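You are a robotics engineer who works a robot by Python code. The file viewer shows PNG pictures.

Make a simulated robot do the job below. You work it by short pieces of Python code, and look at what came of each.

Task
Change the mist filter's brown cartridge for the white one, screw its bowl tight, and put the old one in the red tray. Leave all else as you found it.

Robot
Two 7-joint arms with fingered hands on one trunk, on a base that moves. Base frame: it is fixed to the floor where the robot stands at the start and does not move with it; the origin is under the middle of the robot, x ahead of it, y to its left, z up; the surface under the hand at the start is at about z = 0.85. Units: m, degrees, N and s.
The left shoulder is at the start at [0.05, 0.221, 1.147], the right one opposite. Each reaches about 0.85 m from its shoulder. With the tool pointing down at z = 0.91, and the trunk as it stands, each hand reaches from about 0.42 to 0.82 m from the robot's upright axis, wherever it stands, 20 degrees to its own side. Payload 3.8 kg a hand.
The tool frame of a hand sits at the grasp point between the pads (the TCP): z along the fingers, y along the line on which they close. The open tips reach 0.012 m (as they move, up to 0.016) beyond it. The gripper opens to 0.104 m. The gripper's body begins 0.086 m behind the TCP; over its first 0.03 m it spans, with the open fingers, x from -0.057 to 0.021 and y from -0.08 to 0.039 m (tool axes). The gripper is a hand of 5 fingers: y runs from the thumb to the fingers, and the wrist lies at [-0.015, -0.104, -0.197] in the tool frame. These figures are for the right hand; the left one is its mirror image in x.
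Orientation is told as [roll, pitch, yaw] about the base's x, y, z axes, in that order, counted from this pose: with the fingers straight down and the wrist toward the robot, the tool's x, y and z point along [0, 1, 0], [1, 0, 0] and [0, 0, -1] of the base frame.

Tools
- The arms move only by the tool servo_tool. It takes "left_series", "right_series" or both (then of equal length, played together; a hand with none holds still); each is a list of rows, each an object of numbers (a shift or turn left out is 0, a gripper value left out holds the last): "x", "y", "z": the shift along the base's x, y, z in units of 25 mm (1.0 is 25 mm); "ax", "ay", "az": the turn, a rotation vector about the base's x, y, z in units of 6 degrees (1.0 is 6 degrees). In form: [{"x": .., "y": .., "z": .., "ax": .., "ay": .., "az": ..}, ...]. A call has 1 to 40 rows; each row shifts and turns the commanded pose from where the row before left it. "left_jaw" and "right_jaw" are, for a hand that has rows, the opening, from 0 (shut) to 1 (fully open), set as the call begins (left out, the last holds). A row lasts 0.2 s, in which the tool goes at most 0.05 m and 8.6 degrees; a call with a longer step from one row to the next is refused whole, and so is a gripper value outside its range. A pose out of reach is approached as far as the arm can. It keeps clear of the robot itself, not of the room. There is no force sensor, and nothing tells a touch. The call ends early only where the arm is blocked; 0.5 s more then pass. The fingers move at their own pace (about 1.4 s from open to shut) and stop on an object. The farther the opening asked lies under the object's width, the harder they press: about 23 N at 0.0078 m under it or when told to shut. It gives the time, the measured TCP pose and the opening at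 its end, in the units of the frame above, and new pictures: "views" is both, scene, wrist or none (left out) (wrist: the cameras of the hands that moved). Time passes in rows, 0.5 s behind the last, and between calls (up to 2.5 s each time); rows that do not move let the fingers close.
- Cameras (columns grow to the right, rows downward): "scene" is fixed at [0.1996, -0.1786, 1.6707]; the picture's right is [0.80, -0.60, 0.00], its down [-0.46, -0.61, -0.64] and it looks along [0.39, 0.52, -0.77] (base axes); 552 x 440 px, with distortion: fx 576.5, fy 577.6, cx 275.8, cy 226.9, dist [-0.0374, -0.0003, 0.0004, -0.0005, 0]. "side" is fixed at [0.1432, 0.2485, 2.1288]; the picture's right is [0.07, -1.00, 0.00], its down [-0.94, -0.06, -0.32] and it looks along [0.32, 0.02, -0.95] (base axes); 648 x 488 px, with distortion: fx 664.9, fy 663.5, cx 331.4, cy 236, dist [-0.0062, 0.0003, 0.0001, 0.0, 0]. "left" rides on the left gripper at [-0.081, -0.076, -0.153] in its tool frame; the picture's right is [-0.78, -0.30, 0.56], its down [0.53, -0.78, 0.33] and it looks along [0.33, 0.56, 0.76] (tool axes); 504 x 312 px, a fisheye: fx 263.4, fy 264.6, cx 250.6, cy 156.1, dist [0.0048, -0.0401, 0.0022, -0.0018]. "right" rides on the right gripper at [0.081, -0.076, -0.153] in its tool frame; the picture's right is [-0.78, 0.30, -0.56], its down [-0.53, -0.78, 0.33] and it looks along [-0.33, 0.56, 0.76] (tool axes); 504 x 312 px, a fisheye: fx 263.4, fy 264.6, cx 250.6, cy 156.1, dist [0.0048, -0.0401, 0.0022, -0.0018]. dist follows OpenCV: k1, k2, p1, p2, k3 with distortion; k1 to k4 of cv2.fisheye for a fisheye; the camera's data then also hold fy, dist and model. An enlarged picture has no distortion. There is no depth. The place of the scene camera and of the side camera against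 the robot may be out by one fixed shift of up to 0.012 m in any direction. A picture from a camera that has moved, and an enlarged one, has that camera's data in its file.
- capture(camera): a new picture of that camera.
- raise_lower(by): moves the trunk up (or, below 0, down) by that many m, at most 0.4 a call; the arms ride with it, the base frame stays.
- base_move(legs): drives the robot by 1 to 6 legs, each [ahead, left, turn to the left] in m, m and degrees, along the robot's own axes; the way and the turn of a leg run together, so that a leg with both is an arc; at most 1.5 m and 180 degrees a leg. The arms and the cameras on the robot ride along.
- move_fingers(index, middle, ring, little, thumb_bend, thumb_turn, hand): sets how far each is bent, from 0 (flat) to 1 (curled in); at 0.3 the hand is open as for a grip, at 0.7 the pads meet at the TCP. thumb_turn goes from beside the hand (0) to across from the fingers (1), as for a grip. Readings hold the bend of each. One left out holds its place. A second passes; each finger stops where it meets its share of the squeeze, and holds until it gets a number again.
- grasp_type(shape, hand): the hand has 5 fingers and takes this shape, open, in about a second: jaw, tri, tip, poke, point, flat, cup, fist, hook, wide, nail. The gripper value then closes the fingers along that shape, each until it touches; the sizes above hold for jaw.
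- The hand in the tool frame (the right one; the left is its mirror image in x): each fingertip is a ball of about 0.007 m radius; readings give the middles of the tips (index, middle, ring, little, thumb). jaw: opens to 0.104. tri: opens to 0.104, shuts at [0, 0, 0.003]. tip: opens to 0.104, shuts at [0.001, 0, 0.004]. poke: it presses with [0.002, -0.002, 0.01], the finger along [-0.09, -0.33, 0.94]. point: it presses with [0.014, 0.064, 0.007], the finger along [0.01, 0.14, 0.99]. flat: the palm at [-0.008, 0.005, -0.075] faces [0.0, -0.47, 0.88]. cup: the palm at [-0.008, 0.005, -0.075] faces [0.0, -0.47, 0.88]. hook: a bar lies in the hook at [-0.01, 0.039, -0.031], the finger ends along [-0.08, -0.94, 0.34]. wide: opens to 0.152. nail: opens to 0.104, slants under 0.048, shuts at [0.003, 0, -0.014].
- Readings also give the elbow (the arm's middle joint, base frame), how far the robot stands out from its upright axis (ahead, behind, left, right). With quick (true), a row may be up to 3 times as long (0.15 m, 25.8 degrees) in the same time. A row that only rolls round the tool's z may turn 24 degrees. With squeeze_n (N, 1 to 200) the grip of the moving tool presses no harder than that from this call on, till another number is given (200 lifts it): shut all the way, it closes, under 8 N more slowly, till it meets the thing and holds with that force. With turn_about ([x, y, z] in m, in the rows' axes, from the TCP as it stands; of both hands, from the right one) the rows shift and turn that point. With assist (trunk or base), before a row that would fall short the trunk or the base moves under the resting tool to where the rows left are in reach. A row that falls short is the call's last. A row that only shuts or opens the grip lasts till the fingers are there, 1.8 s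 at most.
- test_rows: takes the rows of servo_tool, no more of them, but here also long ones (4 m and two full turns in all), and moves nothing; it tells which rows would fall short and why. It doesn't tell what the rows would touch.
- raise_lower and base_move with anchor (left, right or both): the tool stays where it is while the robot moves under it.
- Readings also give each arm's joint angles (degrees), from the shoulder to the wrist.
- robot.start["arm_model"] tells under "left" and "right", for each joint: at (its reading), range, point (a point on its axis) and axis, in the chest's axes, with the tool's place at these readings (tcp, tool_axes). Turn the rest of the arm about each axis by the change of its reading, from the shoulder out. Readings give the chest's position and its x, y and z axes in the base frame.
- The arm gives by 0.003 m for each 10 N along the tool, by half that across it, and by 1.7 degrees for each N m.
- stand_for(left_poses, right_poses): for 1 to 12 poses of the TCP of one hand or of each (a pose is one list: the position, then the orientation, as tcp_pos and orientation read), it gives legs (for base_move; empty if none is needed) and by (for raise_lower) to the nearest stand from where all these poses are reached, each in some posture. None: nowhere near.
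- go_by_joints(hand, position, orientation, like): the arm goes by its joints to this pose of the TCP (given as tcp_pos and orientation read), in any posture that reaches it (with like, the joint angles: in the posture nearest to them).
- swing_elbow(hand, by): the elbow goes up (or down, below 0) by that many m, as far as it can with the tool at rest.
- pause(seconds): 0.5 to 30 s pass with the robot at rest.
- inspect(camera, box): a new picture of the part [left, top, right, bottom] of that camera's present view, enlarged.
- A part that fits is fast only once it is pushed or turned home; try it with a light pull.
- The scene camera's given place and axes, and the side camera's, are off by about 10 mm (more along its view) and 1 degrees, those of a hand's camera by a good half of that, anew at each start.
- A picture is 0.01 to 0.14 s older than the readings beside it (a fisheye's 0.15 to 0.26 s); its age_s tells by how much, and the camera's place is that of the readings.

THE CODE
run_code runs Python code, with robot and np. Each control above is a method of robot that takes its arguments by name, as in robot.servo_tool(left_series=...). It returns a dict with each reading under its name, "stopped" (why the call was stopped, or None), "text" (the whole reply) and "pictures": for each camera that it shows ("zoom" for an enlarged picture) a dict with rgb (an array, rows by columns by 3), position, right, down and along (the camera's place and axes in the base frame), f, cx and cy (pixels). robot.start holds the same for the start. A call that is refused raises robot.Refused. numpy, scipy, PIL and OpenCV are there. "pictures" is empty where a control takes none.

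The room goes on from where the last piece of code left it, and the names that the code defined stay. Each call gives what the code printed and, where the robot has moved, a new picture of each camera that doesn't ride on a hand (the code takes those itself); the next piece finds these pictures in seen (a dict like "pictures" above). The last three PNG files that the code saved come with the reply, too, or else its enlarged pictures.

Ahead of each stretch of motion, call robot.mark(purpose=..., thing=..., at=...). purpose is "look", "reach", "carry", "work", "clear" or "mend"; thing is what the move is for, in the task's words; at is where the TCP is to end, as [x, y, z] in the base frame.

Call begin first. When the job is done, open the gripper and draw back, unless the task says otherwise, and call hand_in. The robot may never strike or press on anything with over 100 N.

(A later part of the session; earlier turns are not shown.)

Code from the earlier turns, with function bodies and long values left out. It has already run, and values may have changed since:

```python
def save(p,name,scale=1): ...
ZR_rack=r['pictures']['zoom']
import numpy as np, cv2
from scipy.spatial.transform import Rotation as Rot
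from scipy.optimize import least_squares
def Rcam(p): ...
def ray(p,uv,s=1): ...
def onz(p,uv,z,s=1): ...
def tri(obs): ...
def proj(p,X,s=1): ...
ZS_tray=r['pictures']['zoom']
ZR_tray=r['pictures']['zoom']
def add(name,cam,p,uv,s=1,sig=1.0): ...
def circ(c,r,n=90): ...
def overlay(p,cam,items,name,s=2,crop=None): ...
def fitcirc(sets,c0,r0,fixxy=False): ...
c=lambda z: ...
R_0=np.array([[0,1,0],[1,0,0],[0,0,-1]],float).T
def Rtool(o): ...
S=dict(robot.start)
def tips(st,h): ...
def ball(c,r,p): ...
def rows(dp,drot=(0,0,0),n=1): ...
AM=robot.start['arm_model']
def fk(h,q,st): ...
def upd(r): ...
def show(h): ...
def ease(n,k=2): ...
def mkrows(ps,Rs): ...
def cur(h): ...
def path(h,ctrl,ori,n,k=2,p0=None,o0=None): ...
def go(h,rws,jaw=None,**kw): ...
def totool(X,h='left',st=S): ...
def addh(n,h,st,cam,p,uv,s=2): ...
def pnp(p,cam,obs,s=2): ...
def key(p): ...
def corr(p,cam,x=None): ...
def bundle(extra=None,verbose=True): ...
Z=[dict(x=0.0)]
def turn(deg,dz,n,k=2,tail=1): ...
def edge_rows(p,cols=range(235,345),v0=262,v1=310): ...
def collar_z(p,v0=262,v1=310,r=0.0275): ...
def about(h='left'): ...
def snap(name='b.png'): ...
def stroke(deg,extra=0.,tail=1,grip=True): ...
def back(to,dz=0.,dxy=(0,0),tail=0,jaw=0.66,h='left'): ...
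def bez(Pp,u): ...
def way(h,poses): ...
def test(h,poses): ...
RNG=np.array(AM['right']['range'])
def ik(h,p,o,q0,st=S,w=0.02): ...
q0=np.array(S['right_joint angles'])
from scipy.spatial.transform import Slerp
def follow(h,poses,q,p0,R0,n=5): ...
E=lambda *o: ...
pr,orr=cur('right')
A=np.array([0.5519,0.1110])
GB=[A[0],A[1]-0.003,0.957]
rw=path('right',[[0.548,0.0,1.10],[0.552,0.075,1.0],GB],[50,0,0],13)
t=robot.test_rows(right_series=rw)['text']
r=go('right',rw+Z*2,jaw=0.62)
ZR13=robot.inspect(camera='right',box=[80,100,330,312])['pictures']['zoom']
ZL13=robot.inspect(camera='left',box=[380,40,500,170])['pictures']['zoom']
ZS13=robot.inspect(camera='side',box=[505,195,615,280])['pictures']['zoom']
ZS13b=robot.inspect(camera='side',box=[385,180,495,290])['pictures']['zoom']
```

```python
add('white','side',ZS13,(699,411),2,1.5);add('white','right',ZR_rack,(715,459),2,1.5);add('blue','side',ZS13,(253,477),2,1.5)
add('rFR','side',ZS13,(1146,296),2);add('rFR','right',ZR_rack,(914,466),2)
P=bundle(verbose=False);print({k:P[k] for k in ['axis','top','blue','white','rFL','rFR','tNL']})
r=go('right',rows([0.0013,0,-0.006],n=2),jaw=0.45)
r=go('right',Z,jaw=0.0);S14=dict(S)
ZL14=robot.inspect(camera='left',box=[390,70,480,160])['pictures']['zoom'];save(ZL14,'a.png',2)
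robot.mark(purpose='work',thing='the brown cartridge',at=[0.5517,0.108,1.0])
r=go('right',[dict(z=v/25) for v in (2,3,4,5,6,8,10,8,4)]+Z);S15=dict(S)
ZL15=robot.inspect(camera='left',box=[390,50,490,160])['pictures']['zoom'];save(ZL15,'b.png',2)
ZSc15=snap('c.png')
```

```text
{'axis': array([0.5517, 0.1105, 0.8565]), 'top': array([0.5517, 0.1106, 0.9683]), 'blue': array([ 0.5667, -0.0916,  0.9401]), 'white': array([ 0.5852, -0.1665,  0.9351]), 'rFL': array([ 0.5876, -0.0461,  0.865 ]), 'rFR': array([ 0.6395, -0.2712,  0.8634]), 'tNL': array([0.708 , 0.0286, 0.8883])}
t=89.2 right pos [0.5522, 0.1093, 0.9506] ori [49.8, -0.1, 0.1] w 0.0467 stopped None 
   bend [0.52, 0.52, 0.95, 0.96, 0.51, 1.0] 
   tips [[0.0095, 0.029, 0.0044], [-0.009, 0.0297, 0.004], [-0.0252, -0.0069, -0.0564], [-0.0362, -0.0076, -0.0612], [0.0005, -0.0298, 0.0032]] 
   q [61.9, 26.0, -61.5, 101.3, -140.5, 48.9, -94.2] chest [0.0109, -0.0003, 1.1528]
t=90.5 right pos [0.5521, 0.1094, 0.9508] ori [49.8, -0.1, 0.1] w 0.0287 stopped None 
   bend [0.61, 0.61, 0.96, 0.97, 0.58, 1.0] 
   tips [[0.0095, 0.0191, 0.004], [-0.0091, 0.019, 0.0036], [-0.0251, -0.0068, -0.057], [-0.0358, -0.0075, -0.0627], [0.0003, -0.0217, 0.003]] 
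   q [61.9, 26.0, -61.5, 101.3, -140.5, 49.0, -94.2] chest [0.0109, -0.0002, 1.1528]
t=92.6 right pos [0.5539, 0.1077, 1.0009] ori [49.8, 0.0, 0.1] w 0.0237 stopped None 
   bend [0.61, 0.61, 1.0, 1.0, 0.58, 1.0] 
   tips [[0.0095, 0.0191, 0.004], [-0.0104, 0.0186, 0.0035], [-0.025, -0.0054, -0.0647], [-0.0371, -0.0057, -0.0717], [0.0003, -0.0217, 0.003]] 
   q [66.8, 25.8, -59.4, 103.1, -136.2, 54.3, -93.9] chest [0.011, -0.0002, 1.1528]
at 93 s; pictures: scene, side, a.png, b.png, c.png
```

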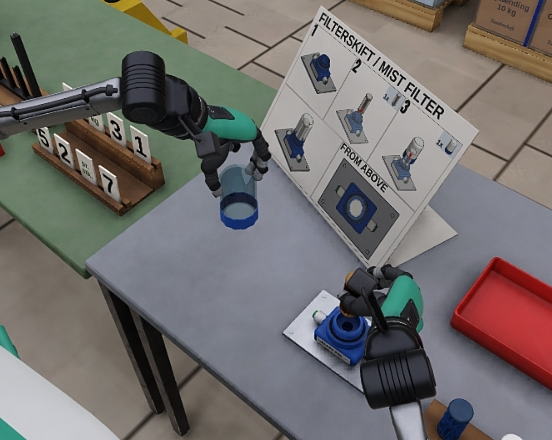

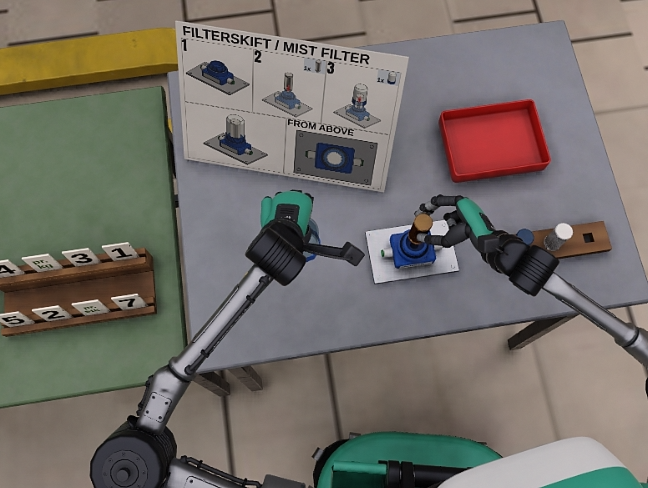

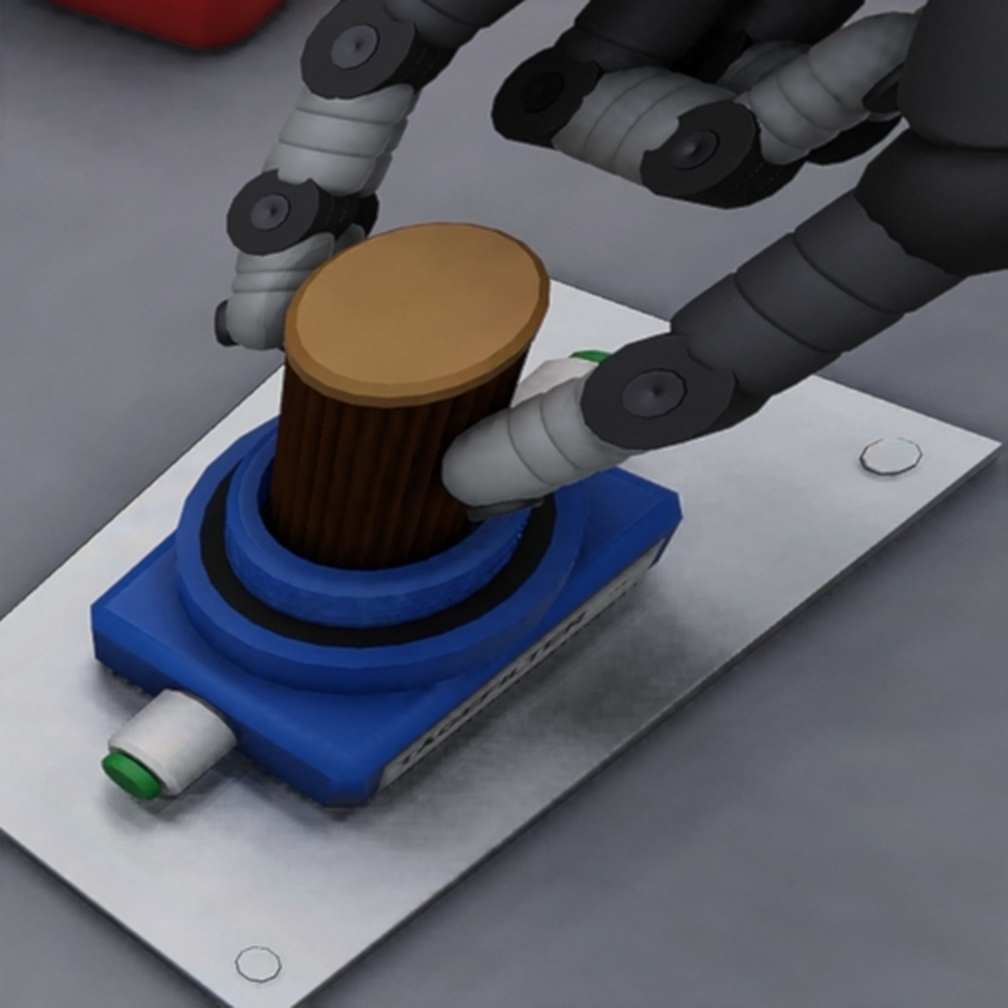

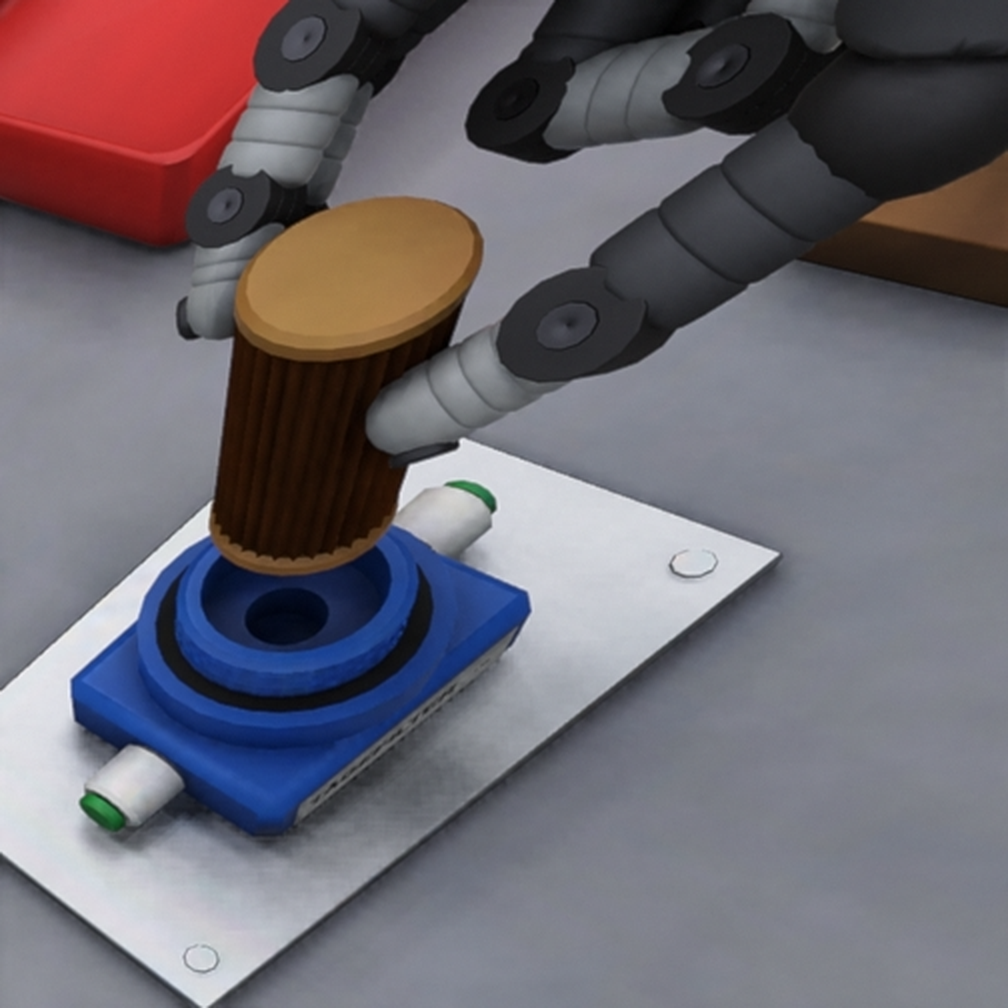

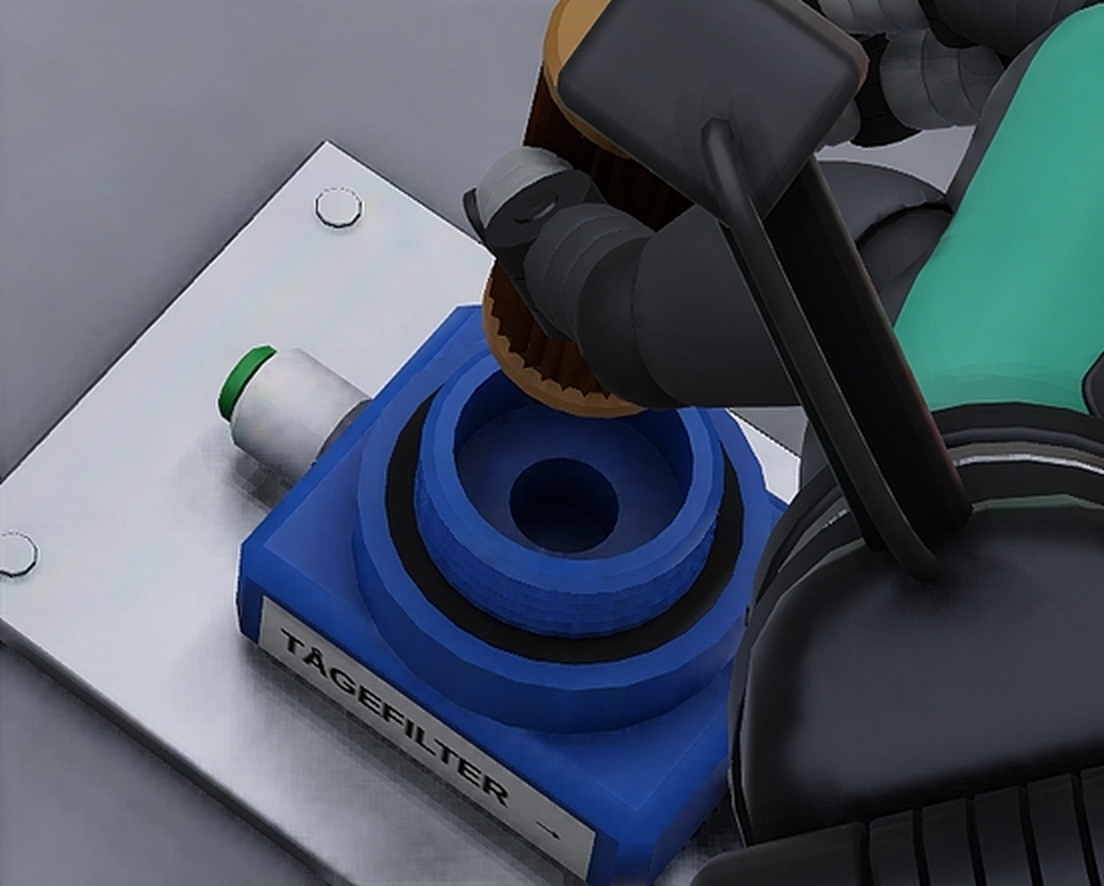

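```python
print('tray floor',tri([(corr(ZS_tray,'side'),(712,152),1.5),(corr(ZR_tray,'right'),(858,540),2)]))
TC=np.mean([P[k] for k in ['tFL','tFR','tNR','tNL']],0);print('tray',TC)
def plan(h,ctrl,ori,n,k=2,ofrac=(0,1)):
    p0,o0=cur(h);Pp=[p0]+[np.array(c,float) for c in ctrl];tt=np.linspace(0,1,400)
    B=np.array([bez(Pp,u) for u in tt]);L=np.r_[0,np.cumsum(np.linalg.norm(np.diff(B,axis=0),axis=1))];L/=L[-1]
    s=np.r_[0,ease(n,k)];ps=np.array([[np.interp(u,L,B[:,j]) for j in range(3)] for u in s])
    so=np.clip((s-ofrac[0])/(ofrac[1]-ofrac[0]),0,1)
    Rs=[Rot.from_euler('xyz',o0+(np.array(ori,float)-o0)*u,degrees=True) for u in so]
    rw=mkrows(ps,Rs)
    print('max step mm',round(max(np.linalg.norm([r['x'],r['y'],r['z']]) for r in rw)*25,1),'deg',round(max(np.linalg.norm([r['ax'],r['ay'],r['az']]) for r in rw)*6,1))
    return rw,ps,Rs
TP=[0.799,-0.047,0.878]
rw,ps,Rs=plan('right',[[0.62,0.07,1.04],[0.799,-0.047,1.03],[0.799,-0.047,0.96],TP],[-36,-18,25],18,3,(0,0.88))
for p,R in list(zip(ps,Rs))[::2]:
    M=R.as_matrix()@R_0;print(p,'cam',p+M@[0.081,-0.076,-0.153],'wrist',p+M@[-0.015,-0.104,-0.197],'spigot',p+M@(np.array([-0.766,0,0.643])*0.072))
t=robot.test_rows(right_series=rw)['text'];print(t)
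```

```text
tray floor (array([ 0.8815, -0.1233,  0.8592]), array([0.0002, 0.0002]))
tray [ 0.7994 -0.0499  0.8882]
max step mm 25.3 deg 6.8
[0.5539 0.1077 1.0009] cam [0.478  0.043  1.1615] wrist [ 0.4502 -0.0526  1.1166] spigot [0.5539 0.1075 0.9289]
[0.5691 0.0988 1.0081] cam [0.4915 0.0461 1.1723] wrist [ 0.4668 -0.0537  1.1351] spigot [0.5705 0.0925 0.9364]
[0.606  0.0763 1.0178] cam [0.5216 0.0521 1.1852] wrist [ 0.5035 -0.0541  1.1672] spigot [0.6118 0.0564 0.9488]
[0.6488 0.0495 1.0212] cam [0.5526 0.0574 1.1837] wrist [ 0.5401 -0.0511  1.1882] spigot [0.6607 0.0155 0.9588]
[0.6915 0.0224 1.0178] cam [0.5808 0.0597 1.1665] wrist [ 0.5707 -0.0458  1.1928] spigot [ 0.7099 -0.0233  0.9653]
[ 0.733  -0.0042  1.0063] cam [0.6071 0.0584 1.1327] wrist [ 0.5959 -0.04    1.1789] spigot [ 0.7573 -0.0589  0.9663]
[ 0.7702 -0.0283  0.9823] cam [0.6305 0.0543 1.0793] wrist [ 0.6145 -0.0335  1.1422] spigot [ 0.7992 -0.089   0.9566]
[ 0.7936 -0.0435  0.9408] cam [0.6436 0.0533 1.0029] wrist [ 0.6192 -0.0217  1.0785] spigot [ 0.8251 -0.1074  0.9305]
[ 0.7989 -0.0469  0.897 ] cam [0.6463 0.0535 0.946 ] wrist [ 0.6183 -0.0167  1.0248] spigot [ 0.8306 -0.1114  0.8922]
[ 0.799 -0.047  0.878] cam [0.6465 0.0534 0.927 ] wrist [ 0.6184 -0.0168  1.0058] spigot [ 0.8308 -0.1114  0.8732]
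every row is in reach
right fingertips at the last pose, as now bent (base frame): [[0.815, -0.034, 0.877], [0.818, -0.049, 0.887], [0.767, -0.041, 0.942], [0.766, -0.049, 0.953], [0.78, -0.057, 0.87]]
at 93 s; pictures: scene, side
```

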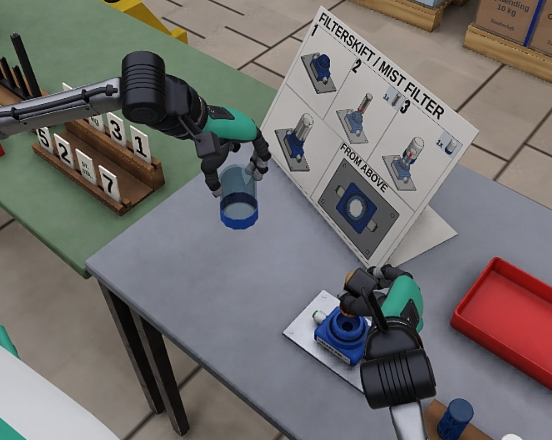

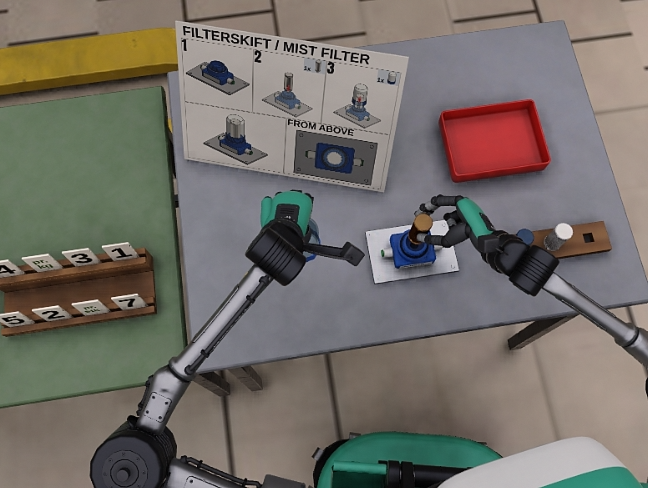

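```python
TP=[0.799,-0.047,0.884]
rw,ps,Rs=plan('right',[[0.62,0.07,1.04],[0.799,-0.047,1.03],[0.799,-0.047,0.96],TP],[-36,-18,25],17,3,(0,0.88))
robot.mark(purpose='carry',thing='the brown cartridge',at=[0.799,-0.047,0.878])
r=go('right',rw+Z*2);S16=dict(S);print(S['right_elbow'])
ZR16=robot.inspect(camera='right',box=[110,90,340,300])['pictures']['zoom'];save(ZR16,'a.png',2)
ZS16=robot.inspect(camera='side',box=[430,90,560,190])['pictures']['zoom'];save(ZS16,'b.png',1.5)
ZSc16=robot.inspect(camera='scene',box=[420,240,552,390])['pictures']['zoom'];save(ZSc16,'c.png',2)
```

```text
max step mm 26.8 deg 7.3
t=96.5 right pos [0.7969, -0.0482, 0.8832] ori [-35.6, -17.9, 25.1] w 0.0237 stopped None 
   bend [0.61, 0.61, 1.0, 1.0, 0.58, 1.0] 
   tips [[0.0095, 0.0191, 0.004], [-0.0104, 0.0186, 0.0035], [-0.0243, -0.0042, -0.0658], [-0.0371, -0.0057, -0.0717], [-0.0016, -0.0222, 0.0025]] 
   q [88.3, -4.4, -102.1, 28.8, -151.2, 38.8, -137.5] chest [0.0112, -0.0003, 1.1523]
[0.3348, -0.1698, 1.0924]
at 97 s; pictures: scene, side, a.png, b.png, c.png
```

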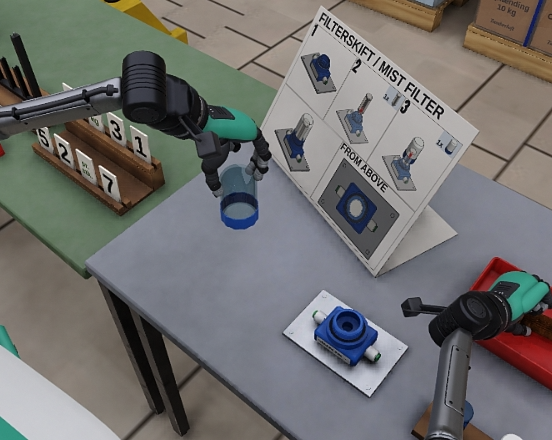

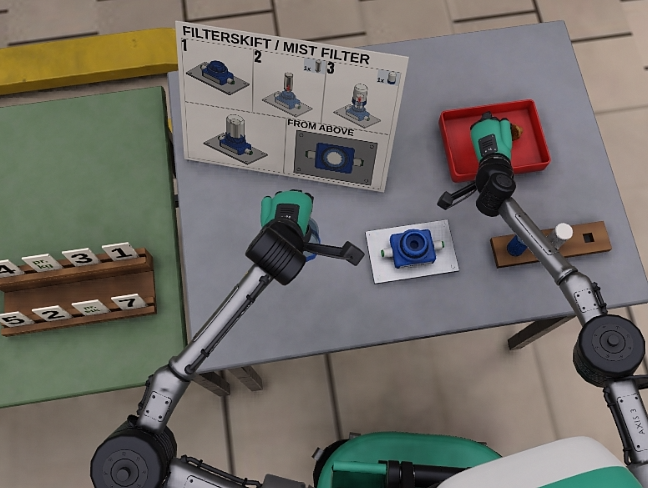

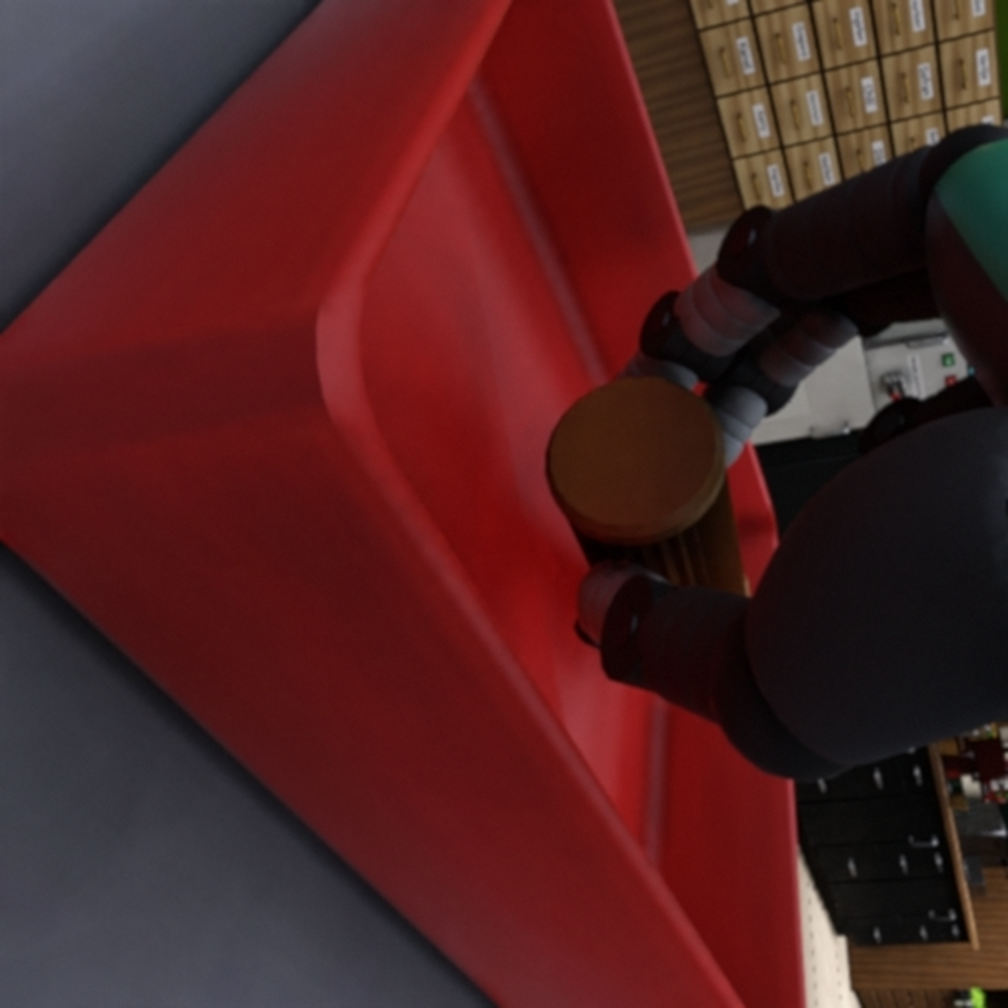

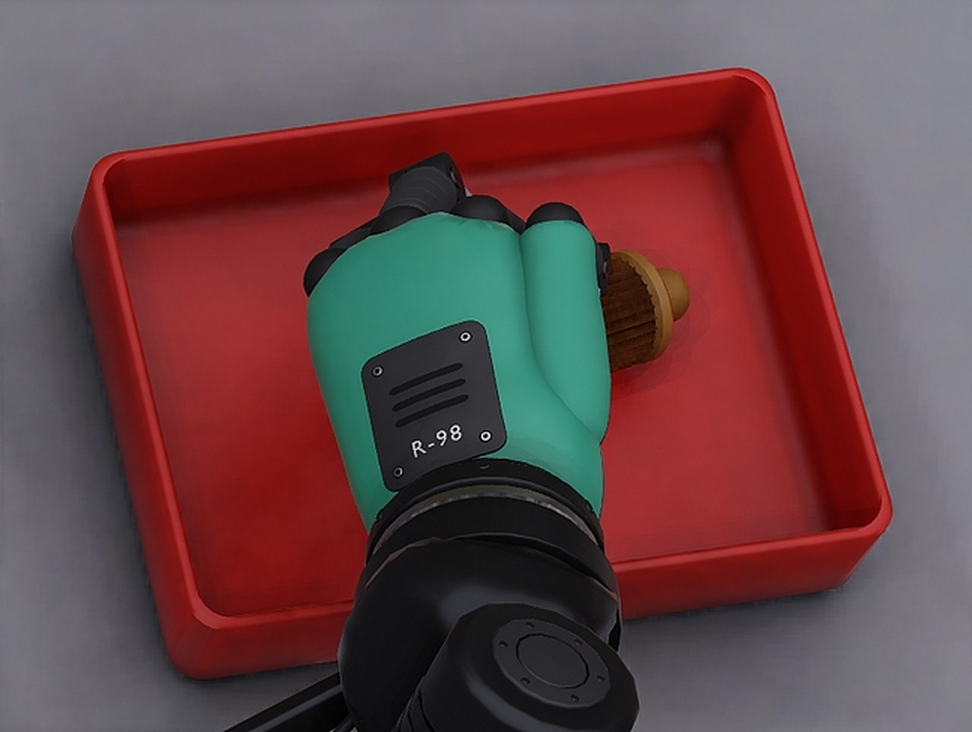

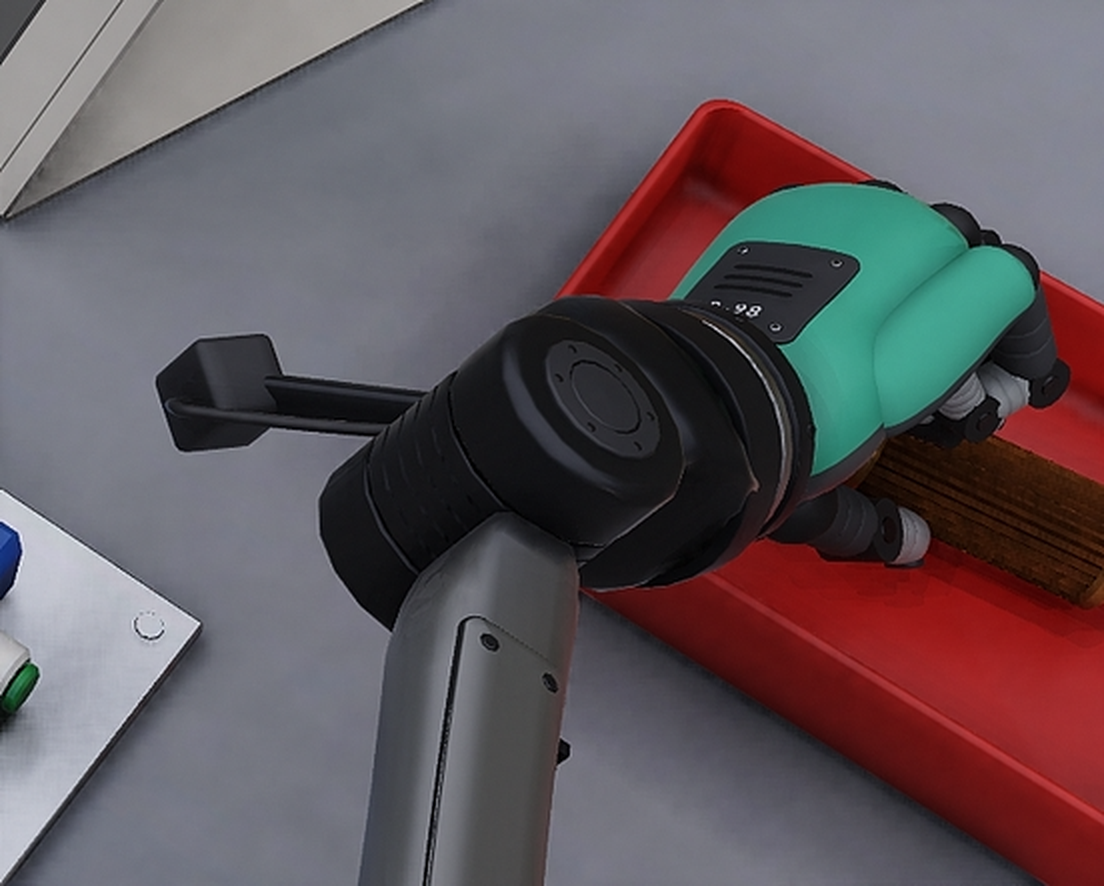

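```python
zb=P['blue'][2]
W1=onz(corr(ZS13,'side'),(699,411),zb,2);W2=onz(corr(ZR_rack,'right'),(715,459),zb,2);print(W1,W2)
W=(W1+W2)/2
r=go('right',rows([0.001,0,-0.006],n=2))
robot.mark(purpose='clear',thing='the brown cartridge',at=[0.78,-0.055,0.95])
r=go('right',Z,jaw=0.45)
WP=[W[0],W[1],0.975]
rw,ps,Rs=plan('right',[[0.785,-0.048,0.97],[0.72,-0.10,1.04],[W[0],W[1],1.05],WP],[0,0,0],15,2,(0.12,0.9))
for p,R in list(zip(ps,Rs))[::2]:
    M=R.as_matrix()@R_0;print(p,'cam',p+M@[0.081,-0.076,-0.153],'wrist',p+M@[-0.015,-0.104,-0.197])
t=robot.test_rows(right_series=rw)['text'];print(t);assert t.startswith('every')
robot.mark(purpose='reach',thing='the white cartridge',at=[W[0],W[1],0.922])
r=go('right',rw+Z*2,jaw=0.55);S17=dict(S)
ZR17=robot.inspect(camera='right',box=[100,130,300,312])['pictures']['zoom'];save(ZR17,'a.png',2)
ZS17=robot.inspect(camera='side',box=[430,90,560,190])['pictures']['zoom'];save(ZS17,'b.png',1.5)
ZSc17=snap('c.png')
for k in ['blue','rFL','rNL','rFR']: print(k,proj(corr(ZR17,'right'),P[k],2))
print(proj(corr(ZR17,'right'),W,2))
```

```text
[ 0.5839 -0.1649  0.9401] [ 0.5833 -0.164   0.9401]
t=97.4 right pos [0.7989, -0.046, 0.878] ori [-35.6, -17.9, 25.1] w 0.0237 stopped None 
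   bend [0.61, 0.61, 1.0, 1.0, 0.58, 1.0] 
   tips [[0.0087, 0.0179, 0.0043], [-0.0104, 0.0186, 0.0035], [-0.0243, -0.0042, -0.0658], [-0.0371, -0.0057, -0.0717], [-0.0016, -0.0222, 0.0025]] 
   q [87.3, -6.4, -102.2, 24.8, -150.9, 37.1, -138.3] chest [0.011, -0.0, 1.1523]
t=99.0 right pos [0.7987, -0.0463, 0.8782] ori [-35.6, -17.9, 25.1] w 0.0468 stopped None 
   bend [0.52, 0.52, 0.95, 0.96, 0.52, 1.0] 
   tips [[0.0073, 0.03, 0.0041], [-0.0089, 0.0295, 0.0042], [-0.0249, -0.0069, -0.0563], [-0.0362, -0.009, -0.0624], [-0.0001, -0.0322, 0.0027]] 
   q [87.3, -6.4, -102.2, 24.8, -150.8, 37.0, -138.3] chest [0.01, 0.0005, 1.1519]
max step mm 26.2 deg 4.6
[ 0.7987 -0.0463  0.8782] cam [0.646  0.0532 0.9284] wrist [ 0.6186 -0.0175  1.007 ]
[ 0.7932 -0.0483  0.9037] cam [0.6405 0.0513 0.9539] wrist [ 0.6131 -0.0195  1.0325]
[ 0.7721 -0.0603  0.95  ] cam [0.6275 0.0412 1.0172] wrist [ 0.6032 -0.0332  1.0934]
[ 0.7397 -0.0798  0.9861] cam [0.6086 0.0223 1.0762] wrist [ 0.587  -0.0576  1.1474]
[ 0.6997 -0.1032  1.0104] cam [ 0.5841 -0.0033  1.1218] wrist [ 0.5632 -0.0888  1.1865]
[ 0.655  -0.1279  1.0218] cam [ 0.5562 -0.0336  1.1525] wrist [ 0.5337 -0.1243  1.2092]
[ 0.6093 -0.1518  1.0151] cam [ 0.5275 -0.0667  1.1628] wrist [ 0.5013 -0.1616  1.2102]
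[ 0.5843 -0.1641  0.9837] cam [ 0.5083 -0.0831  1.1367] wrist [ 0.4803 -0.1791  1.1807]
every row is in reach
right fingertips at the last pose, as now bent (base frame): [[0.614, -0.157, 0.972], [0.614, -0.174, 0.972], [0.577, -0.19, 1.032], [0.575, -0.201, 1.038], [0.552, -0.165, 0.973]]
t=102.5 right pos [0.5865, -0.1642, 0.9761] ori [-0.3, 0.0, -0.1] w 0.0566 stopped None 
   bend [0.48, 0.48, 0.95, 0.96, 0.48, 1.0] 
   tips [[0.0086, 0.0343, 0.0042], [-0.0092, 0.036, 0.004], [-0.0245, -0.0071, -0.0549], [-0.0362, -0.009, -0.0624], [-0.0003, -0.0372, 0.0033]] 
   q [101.2, 49.6, -89.6, 103.2, -118.5, 71.3, -121.7] chest [0.0112, 0.0003, 1.1528]
blue [[324.61   285.1803]]
rFL [[106.9988 180.476 ]]
rNL [[-26.0435 458.5866]]
rFR [[904.3234 420.3392]]
[[703.5958 391.563 ]]
at 103 s; pictures: scene, side, a.png, b.png, c.png
```

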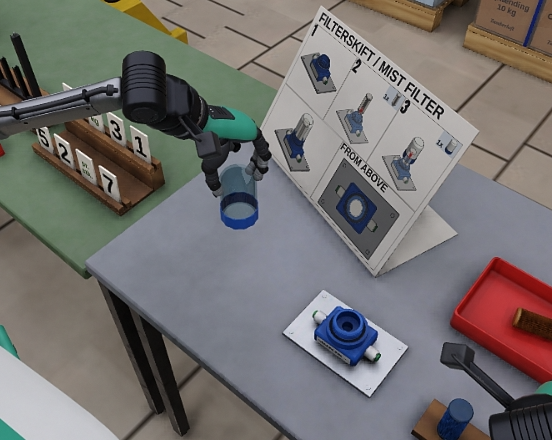

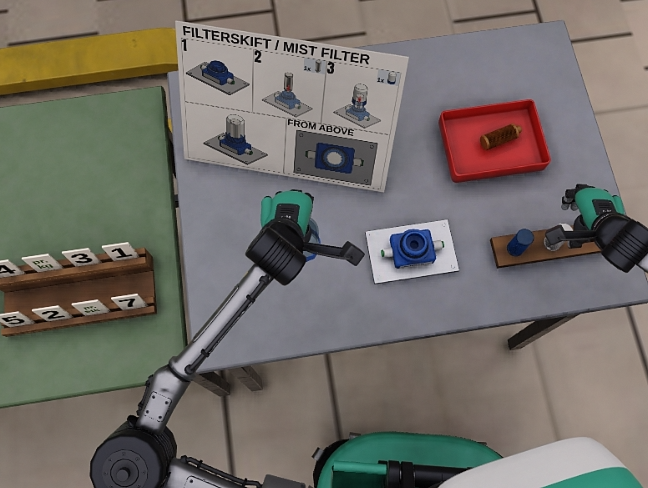

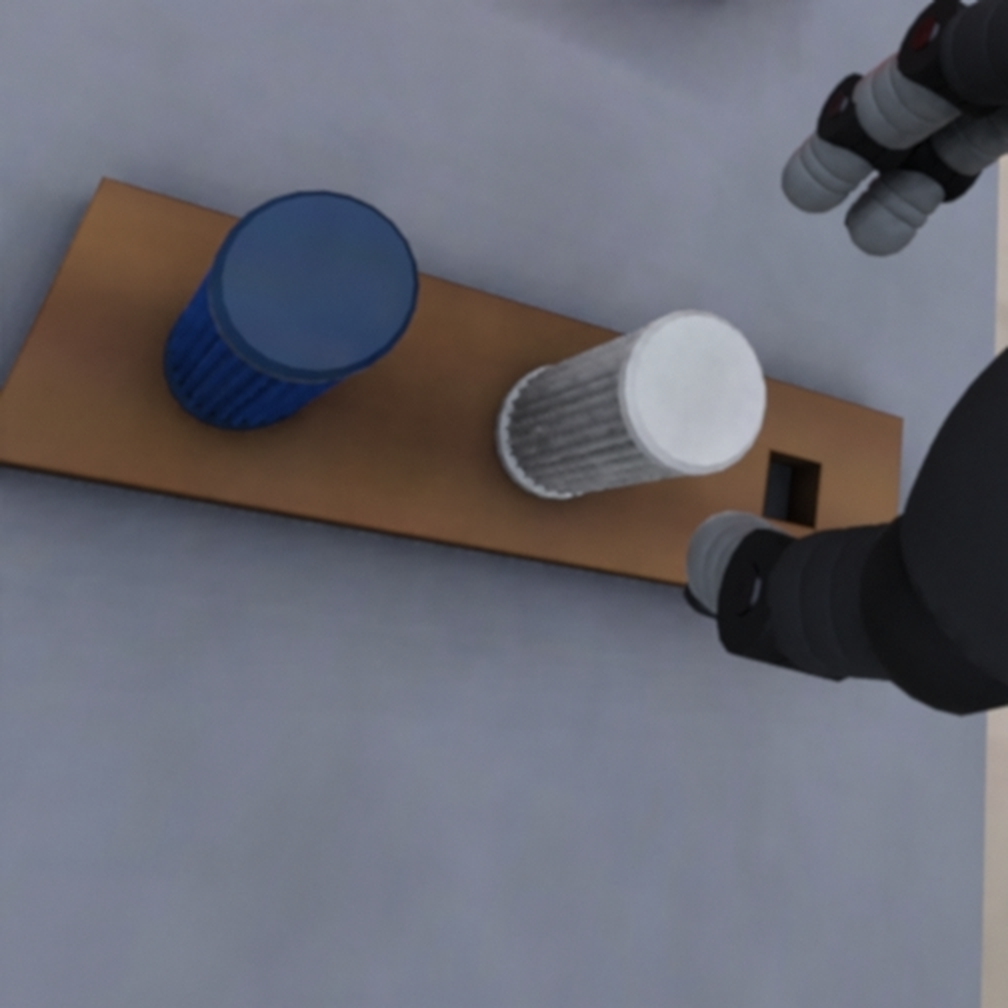

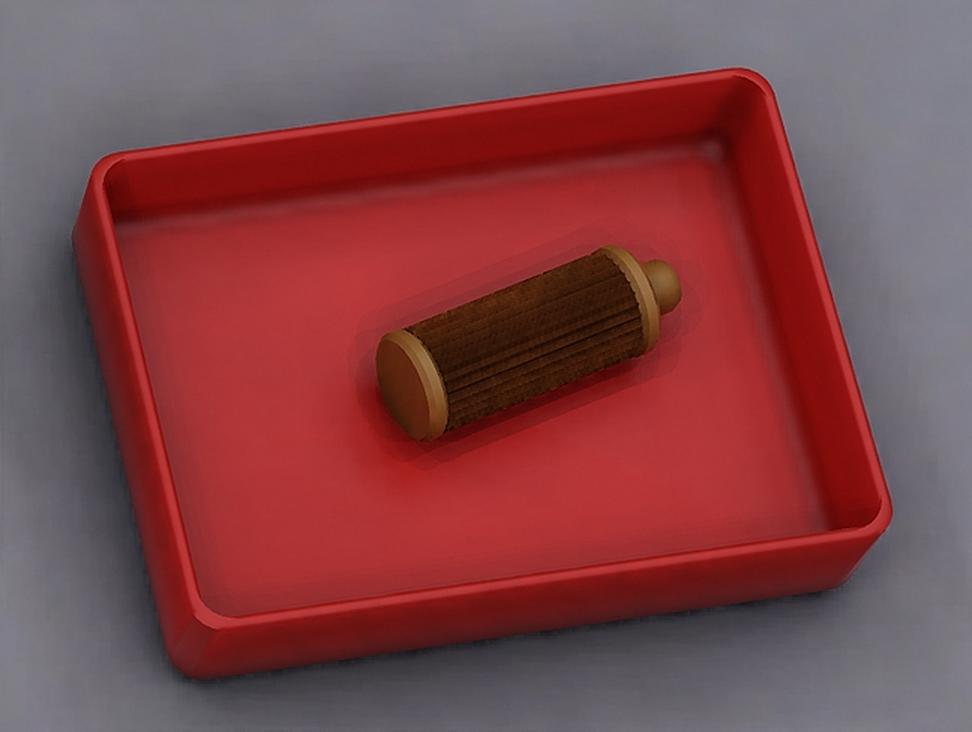

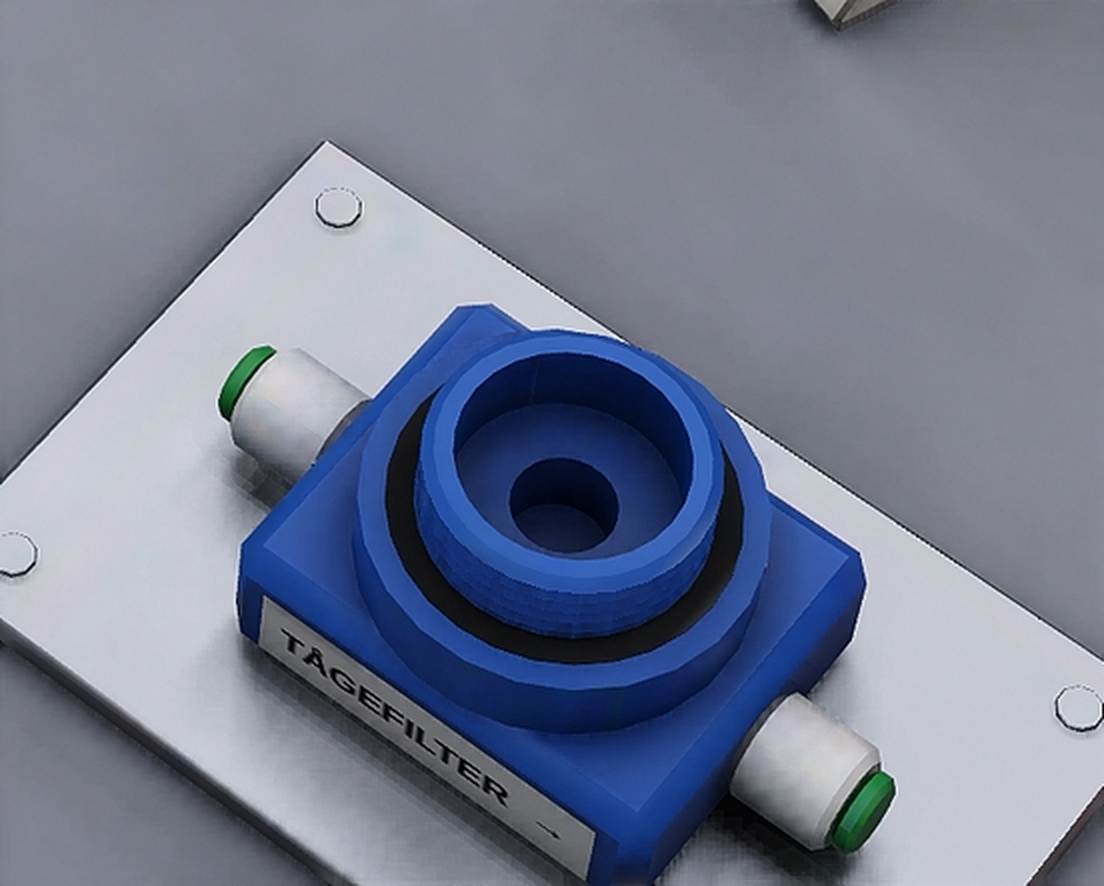

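```python
add('white','right',ZR17,(700,388),2,1.5);add('blue','right',ZR17,(320,284),2,2);add('rFL','right',ZR17,(104,178),2);add('rFR','right',ZR17,(904,419),2)
ex=lambda P,C:[(P['white'][2]-P['blue'][2])/0.0002,(P['rFR'][2]-P['rFL'][2])/0.0002]
P=bundle(ex,verbose=False);print({k:P[k] for k in ['axis','top','blue','white','rFL','rFR']})
C=P['top']
print('neck inner',fitcirc([(ZSc17,'scene',2,[(454,450),(480,515),(570,559),(660,530),(693,455),(573,353),(490,380),(660,385)])],C-[0,0,0.06],0.018,True))
print('hole',fitcirc([(ZSc17,'scene',2,[(510,503),(563,457),(618,505),(565,552)])],C-[0,0,0.07],0.008,True))
W=P['white']
print('white base',fitcirc([(ZR17,'right',2,[(497,435),(510,475),(555,499),(515,383),(545,366)])],W-[0,0,0.07],0.016,True))
print('tool frame',totool(W,'right'))
```

```text
{'axis': array([0.5516, 0.1107, 0.8568]), 'top': array([0.5517, 0.1107, 0.9683]), 'blue': array([ 0.5666, -0.0912,  0.9403]), 'white': array([ 0.5835, -0.1635,  0.9403]), 'rFL': array([ 0.5875, -0.0456,  0.8652]), 'rFR': array([ 0.6388, -0.2694,  0.8652])}
neck inner (array([0.5517, 0.1107, 0.9107, 0.0184]), np.float64(0.0006798602205496558))
hole (array([0.5517, 0.1107, 0.8958, 0.0085]), np.float64(4.38320990463377e-05))
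white base (array([ 0.5835, -0.1635,  0.8703,  0.0167]), np.float64(0.0002437131006042606))
tool frame [ 0.0009 -0.003   0.0358]
at 103 s; pictures: none, as the robot has not moved
```

```python
cmdR=np.array([0.5849,-0.1652,0.9748])
GW=np.array([0.5833,-0.1635,0.920])
d=GW-cmdR;s=np.diff(np.r_[0,ease(5)])
r=go('right',[dict(x=float(d[0]*u/.025),y=float(d[1]*u/.025),z=float(d[2]*u/.025)) for u in s],jaw=0.46);cmdR=GW.copy()
e=W[:2]-cur('right')[0][:2];print('off',e)
if np.linalg.norm(e)<0.0025:
    r=go('right',Z,jaw=0.0);S18=dict(S)
ZR18=robot.inspect(camera='right',box=[170,130,330,290])['pictures']['zoom'];save(ZR18,'a.png',2)
```

```text
t=104.0 right pos [0.583, -0.1616, 0.9209] ori [-0.3, 0.0, -0.1] w 0.0468 stopped None 
   bend [0.52, 0.52, 0.95, 0.96, 0.51, 1.0] 
   tips [[0.0078, 0.0305, 0.0038], [-0.0088, 0.0316, 0.0044], [-0.0245, -0.0071, -0.0549], [-0.0376, -0.0083, -0.0621], [-0.0003, -0.0313, 0.0025]] 
   q [96.0, 49.5, -92.3, 103.5, -124.5, 66.7, -118.1] chest [0.0113, 0.0003, 1.1528]
off [ 0.0005 -0.0019]
t=105.7 right pos [0.5828, -0.1616, 0.9207] ori [-0.3, 0.0, -0.1] w 0.0257 stopped None 
   bend [0.62, 0.62, 0.98, 0.99, 0.58, 1.0] 
   tips [[0.009, 0.0178, 0.0035], [-0.0094, 0.0198, 0.005], [-0.0258, -0.0072, -0.0592], [-0.0356, -0.0081, -0.0659], [-0.0002, -0.0221, 0.0019]] 
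   q [96.0, 49.5, -92.3, 103.6, -124.5, 66.7, -118.1] chest [0.0113, 0.0003, 1.1528]
at 106 s; pictures: scene, side, a.png
```

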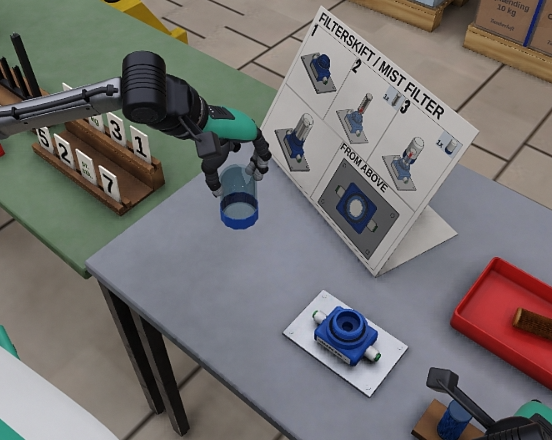

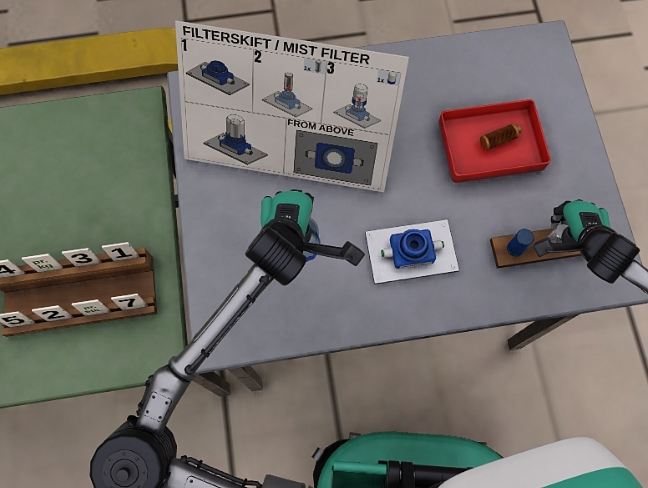

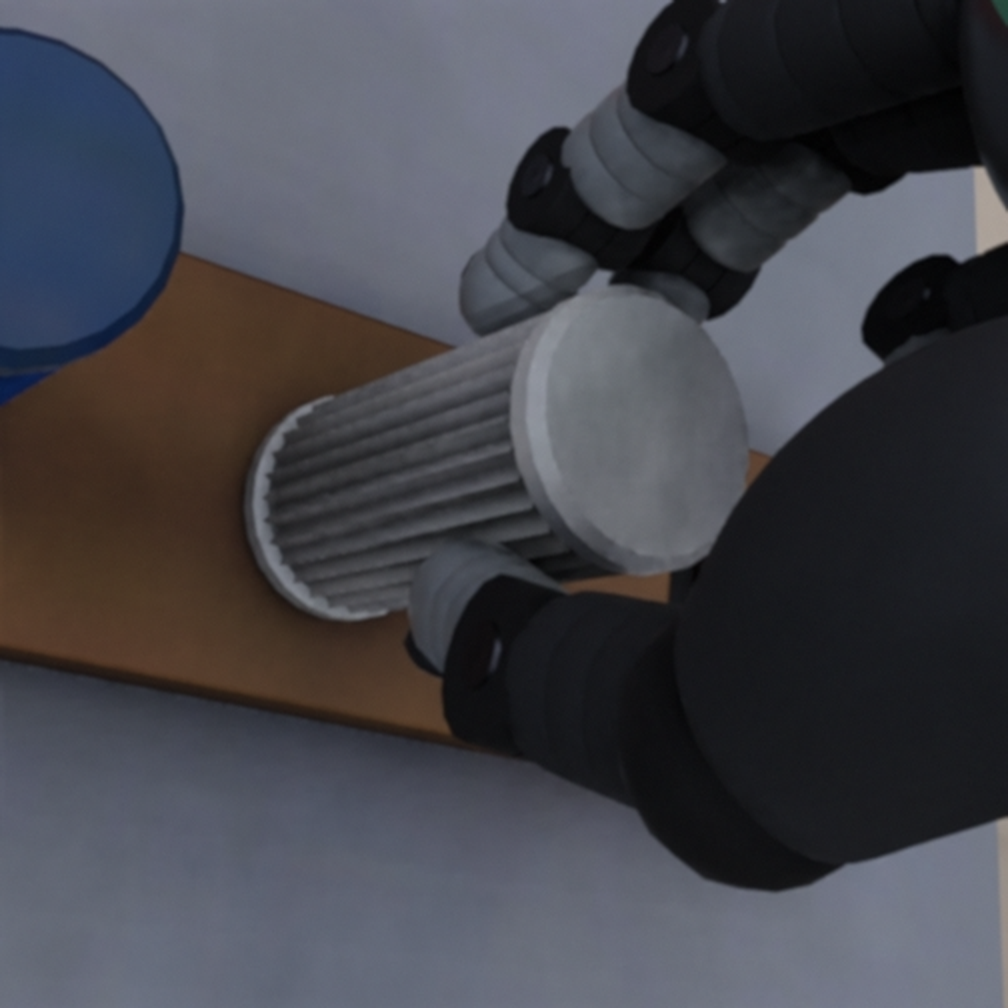

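```python
from scipy.interpolate import CubicSpline
def spl(pts,n,k=2):
    pts=np.array(pts,float);t=np.r_[0,np.cumsum(np.linalg.norm(np.diff(pts,axis=0),axis=1))]
    from scipy.interpolate import PchipInterpolator
    cs=PchipInterpolator(t,pts);B=cs(np.linspace(0,t[-1],600));L=np.r_[0,np.cumsum(np.linalg.norm(np.diff(B,axis=0),axis=1))];L/=L[-1]
    return np.array([[np.interp(u,L,B[:,j]) for j in range(3)] for u in np.r_[0,ease(n,k)]])
A=np.array([0.5518,0.1108])
PI=np.array([A[0]+0.0005,A[1]+0.0005,0.987])
ps=spl([cmdR,cmdR+[0,0,0.04],cmdR+[-0.001,0.008,0.085],[0.578,-0.115,1.035],[0.565,0.0,1.035],[0.554,0.09,1.015],PI],19,4)
print(ps)
rw=mkrows(ps,[Rot.identity()]*len(ps))
t=robot.test_rows(right_series=rw+rows([0,0,-0.045],n=2))['text'];print(t);assert t.startswith('every')
robot.mark(purpose='carry',thing='the white cartridge',at=[0.5518,0.1108,0.95])
r=go('right',rw+Z*2);cmdR=PI.copy();S19=dict(S)
ZR19=robot.inspect(camera='right',box=[150,130,320,300])['pictures']['zoom'];save(ZR19,'a.png',2)
ZL19=robot.inspect(camera='left',box=[390,50,490,160])['pictures']['zoom'];save(ZL19,'b.png',2)
ZSc19=snap('c.png')
ZS19=robot.inspect(camera='side',box=[360,195,468,295])['pictures']['zoom']
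```

```text
[[ 0.5833 -0.1635  0.92  ]
 [ 0.5833 -0.1635  0.9251]
 [ 0.5833 -0.1635  0.9353]
 [ 0.5833 -0.1635  0.9507]
 [ 0.5832 -0.1629  0.9711]
 [ 0.5826 -0.1583  0.9962]
 [ 0.5813 -0.1462  1.0183]
 [ 0.5791 -0.1254  1.0327]
 [ 0.5764 -0.1003  1.035 ]
 [ 0.5736 -0.0748  1.035 ]
 [ 0.5707 -0.0494  1.035 ]
 [ 0.5678 -0.024   1.035 ]
 [ 0.5648  0.0014  1.035 ]
 [ 0.5617  0.0267  1.0331]
 [ 0.5584  0.0516  1.0285]
 [ 0.5555  0.0759  1.0212]
 [ 0.5536  0.0941  1.0122]
 [ 0.5528  0.1037  1.0003]
 [ 0.5524  0.1089  0.9915]
 [ 0.5523  0.1113  0.987 ]]
every row is in reach
right fingertips at the last pose, as now bent (base frame): [[0.569, 0.121, 0.939], [0.57, 0.102, 0.939], [0.544, 0.087, 1.003], [0.543, 0.076, 1.009], [0.529, 0.112, 0.941]]
t=110.2 right pos [0.5506, 0.1107, 0.9884] ori [0.0, -0.2, -0.2] w 0.0254 stopped None 
   bend [0.63, 0.61, 1.0, 1.0, 0.58, 1.0] 
   tips [[0.0078, 0.0164, 0.004], [-0.0094, 0.0198, 0.005], [-0.0264, -0.0049, -0.0648], [-0.0366, -0.0053, -0.0716], [-0.0012, -0.0217, 0.0028]] 
   q [104.4, 4.8, -90.9, 81.6, -120.2, 82.7, -100.8] chest [0.0113, 0.0003, 1.1527]
at 110 s; pictures: scene, side, a.png, b.png, c.png
```

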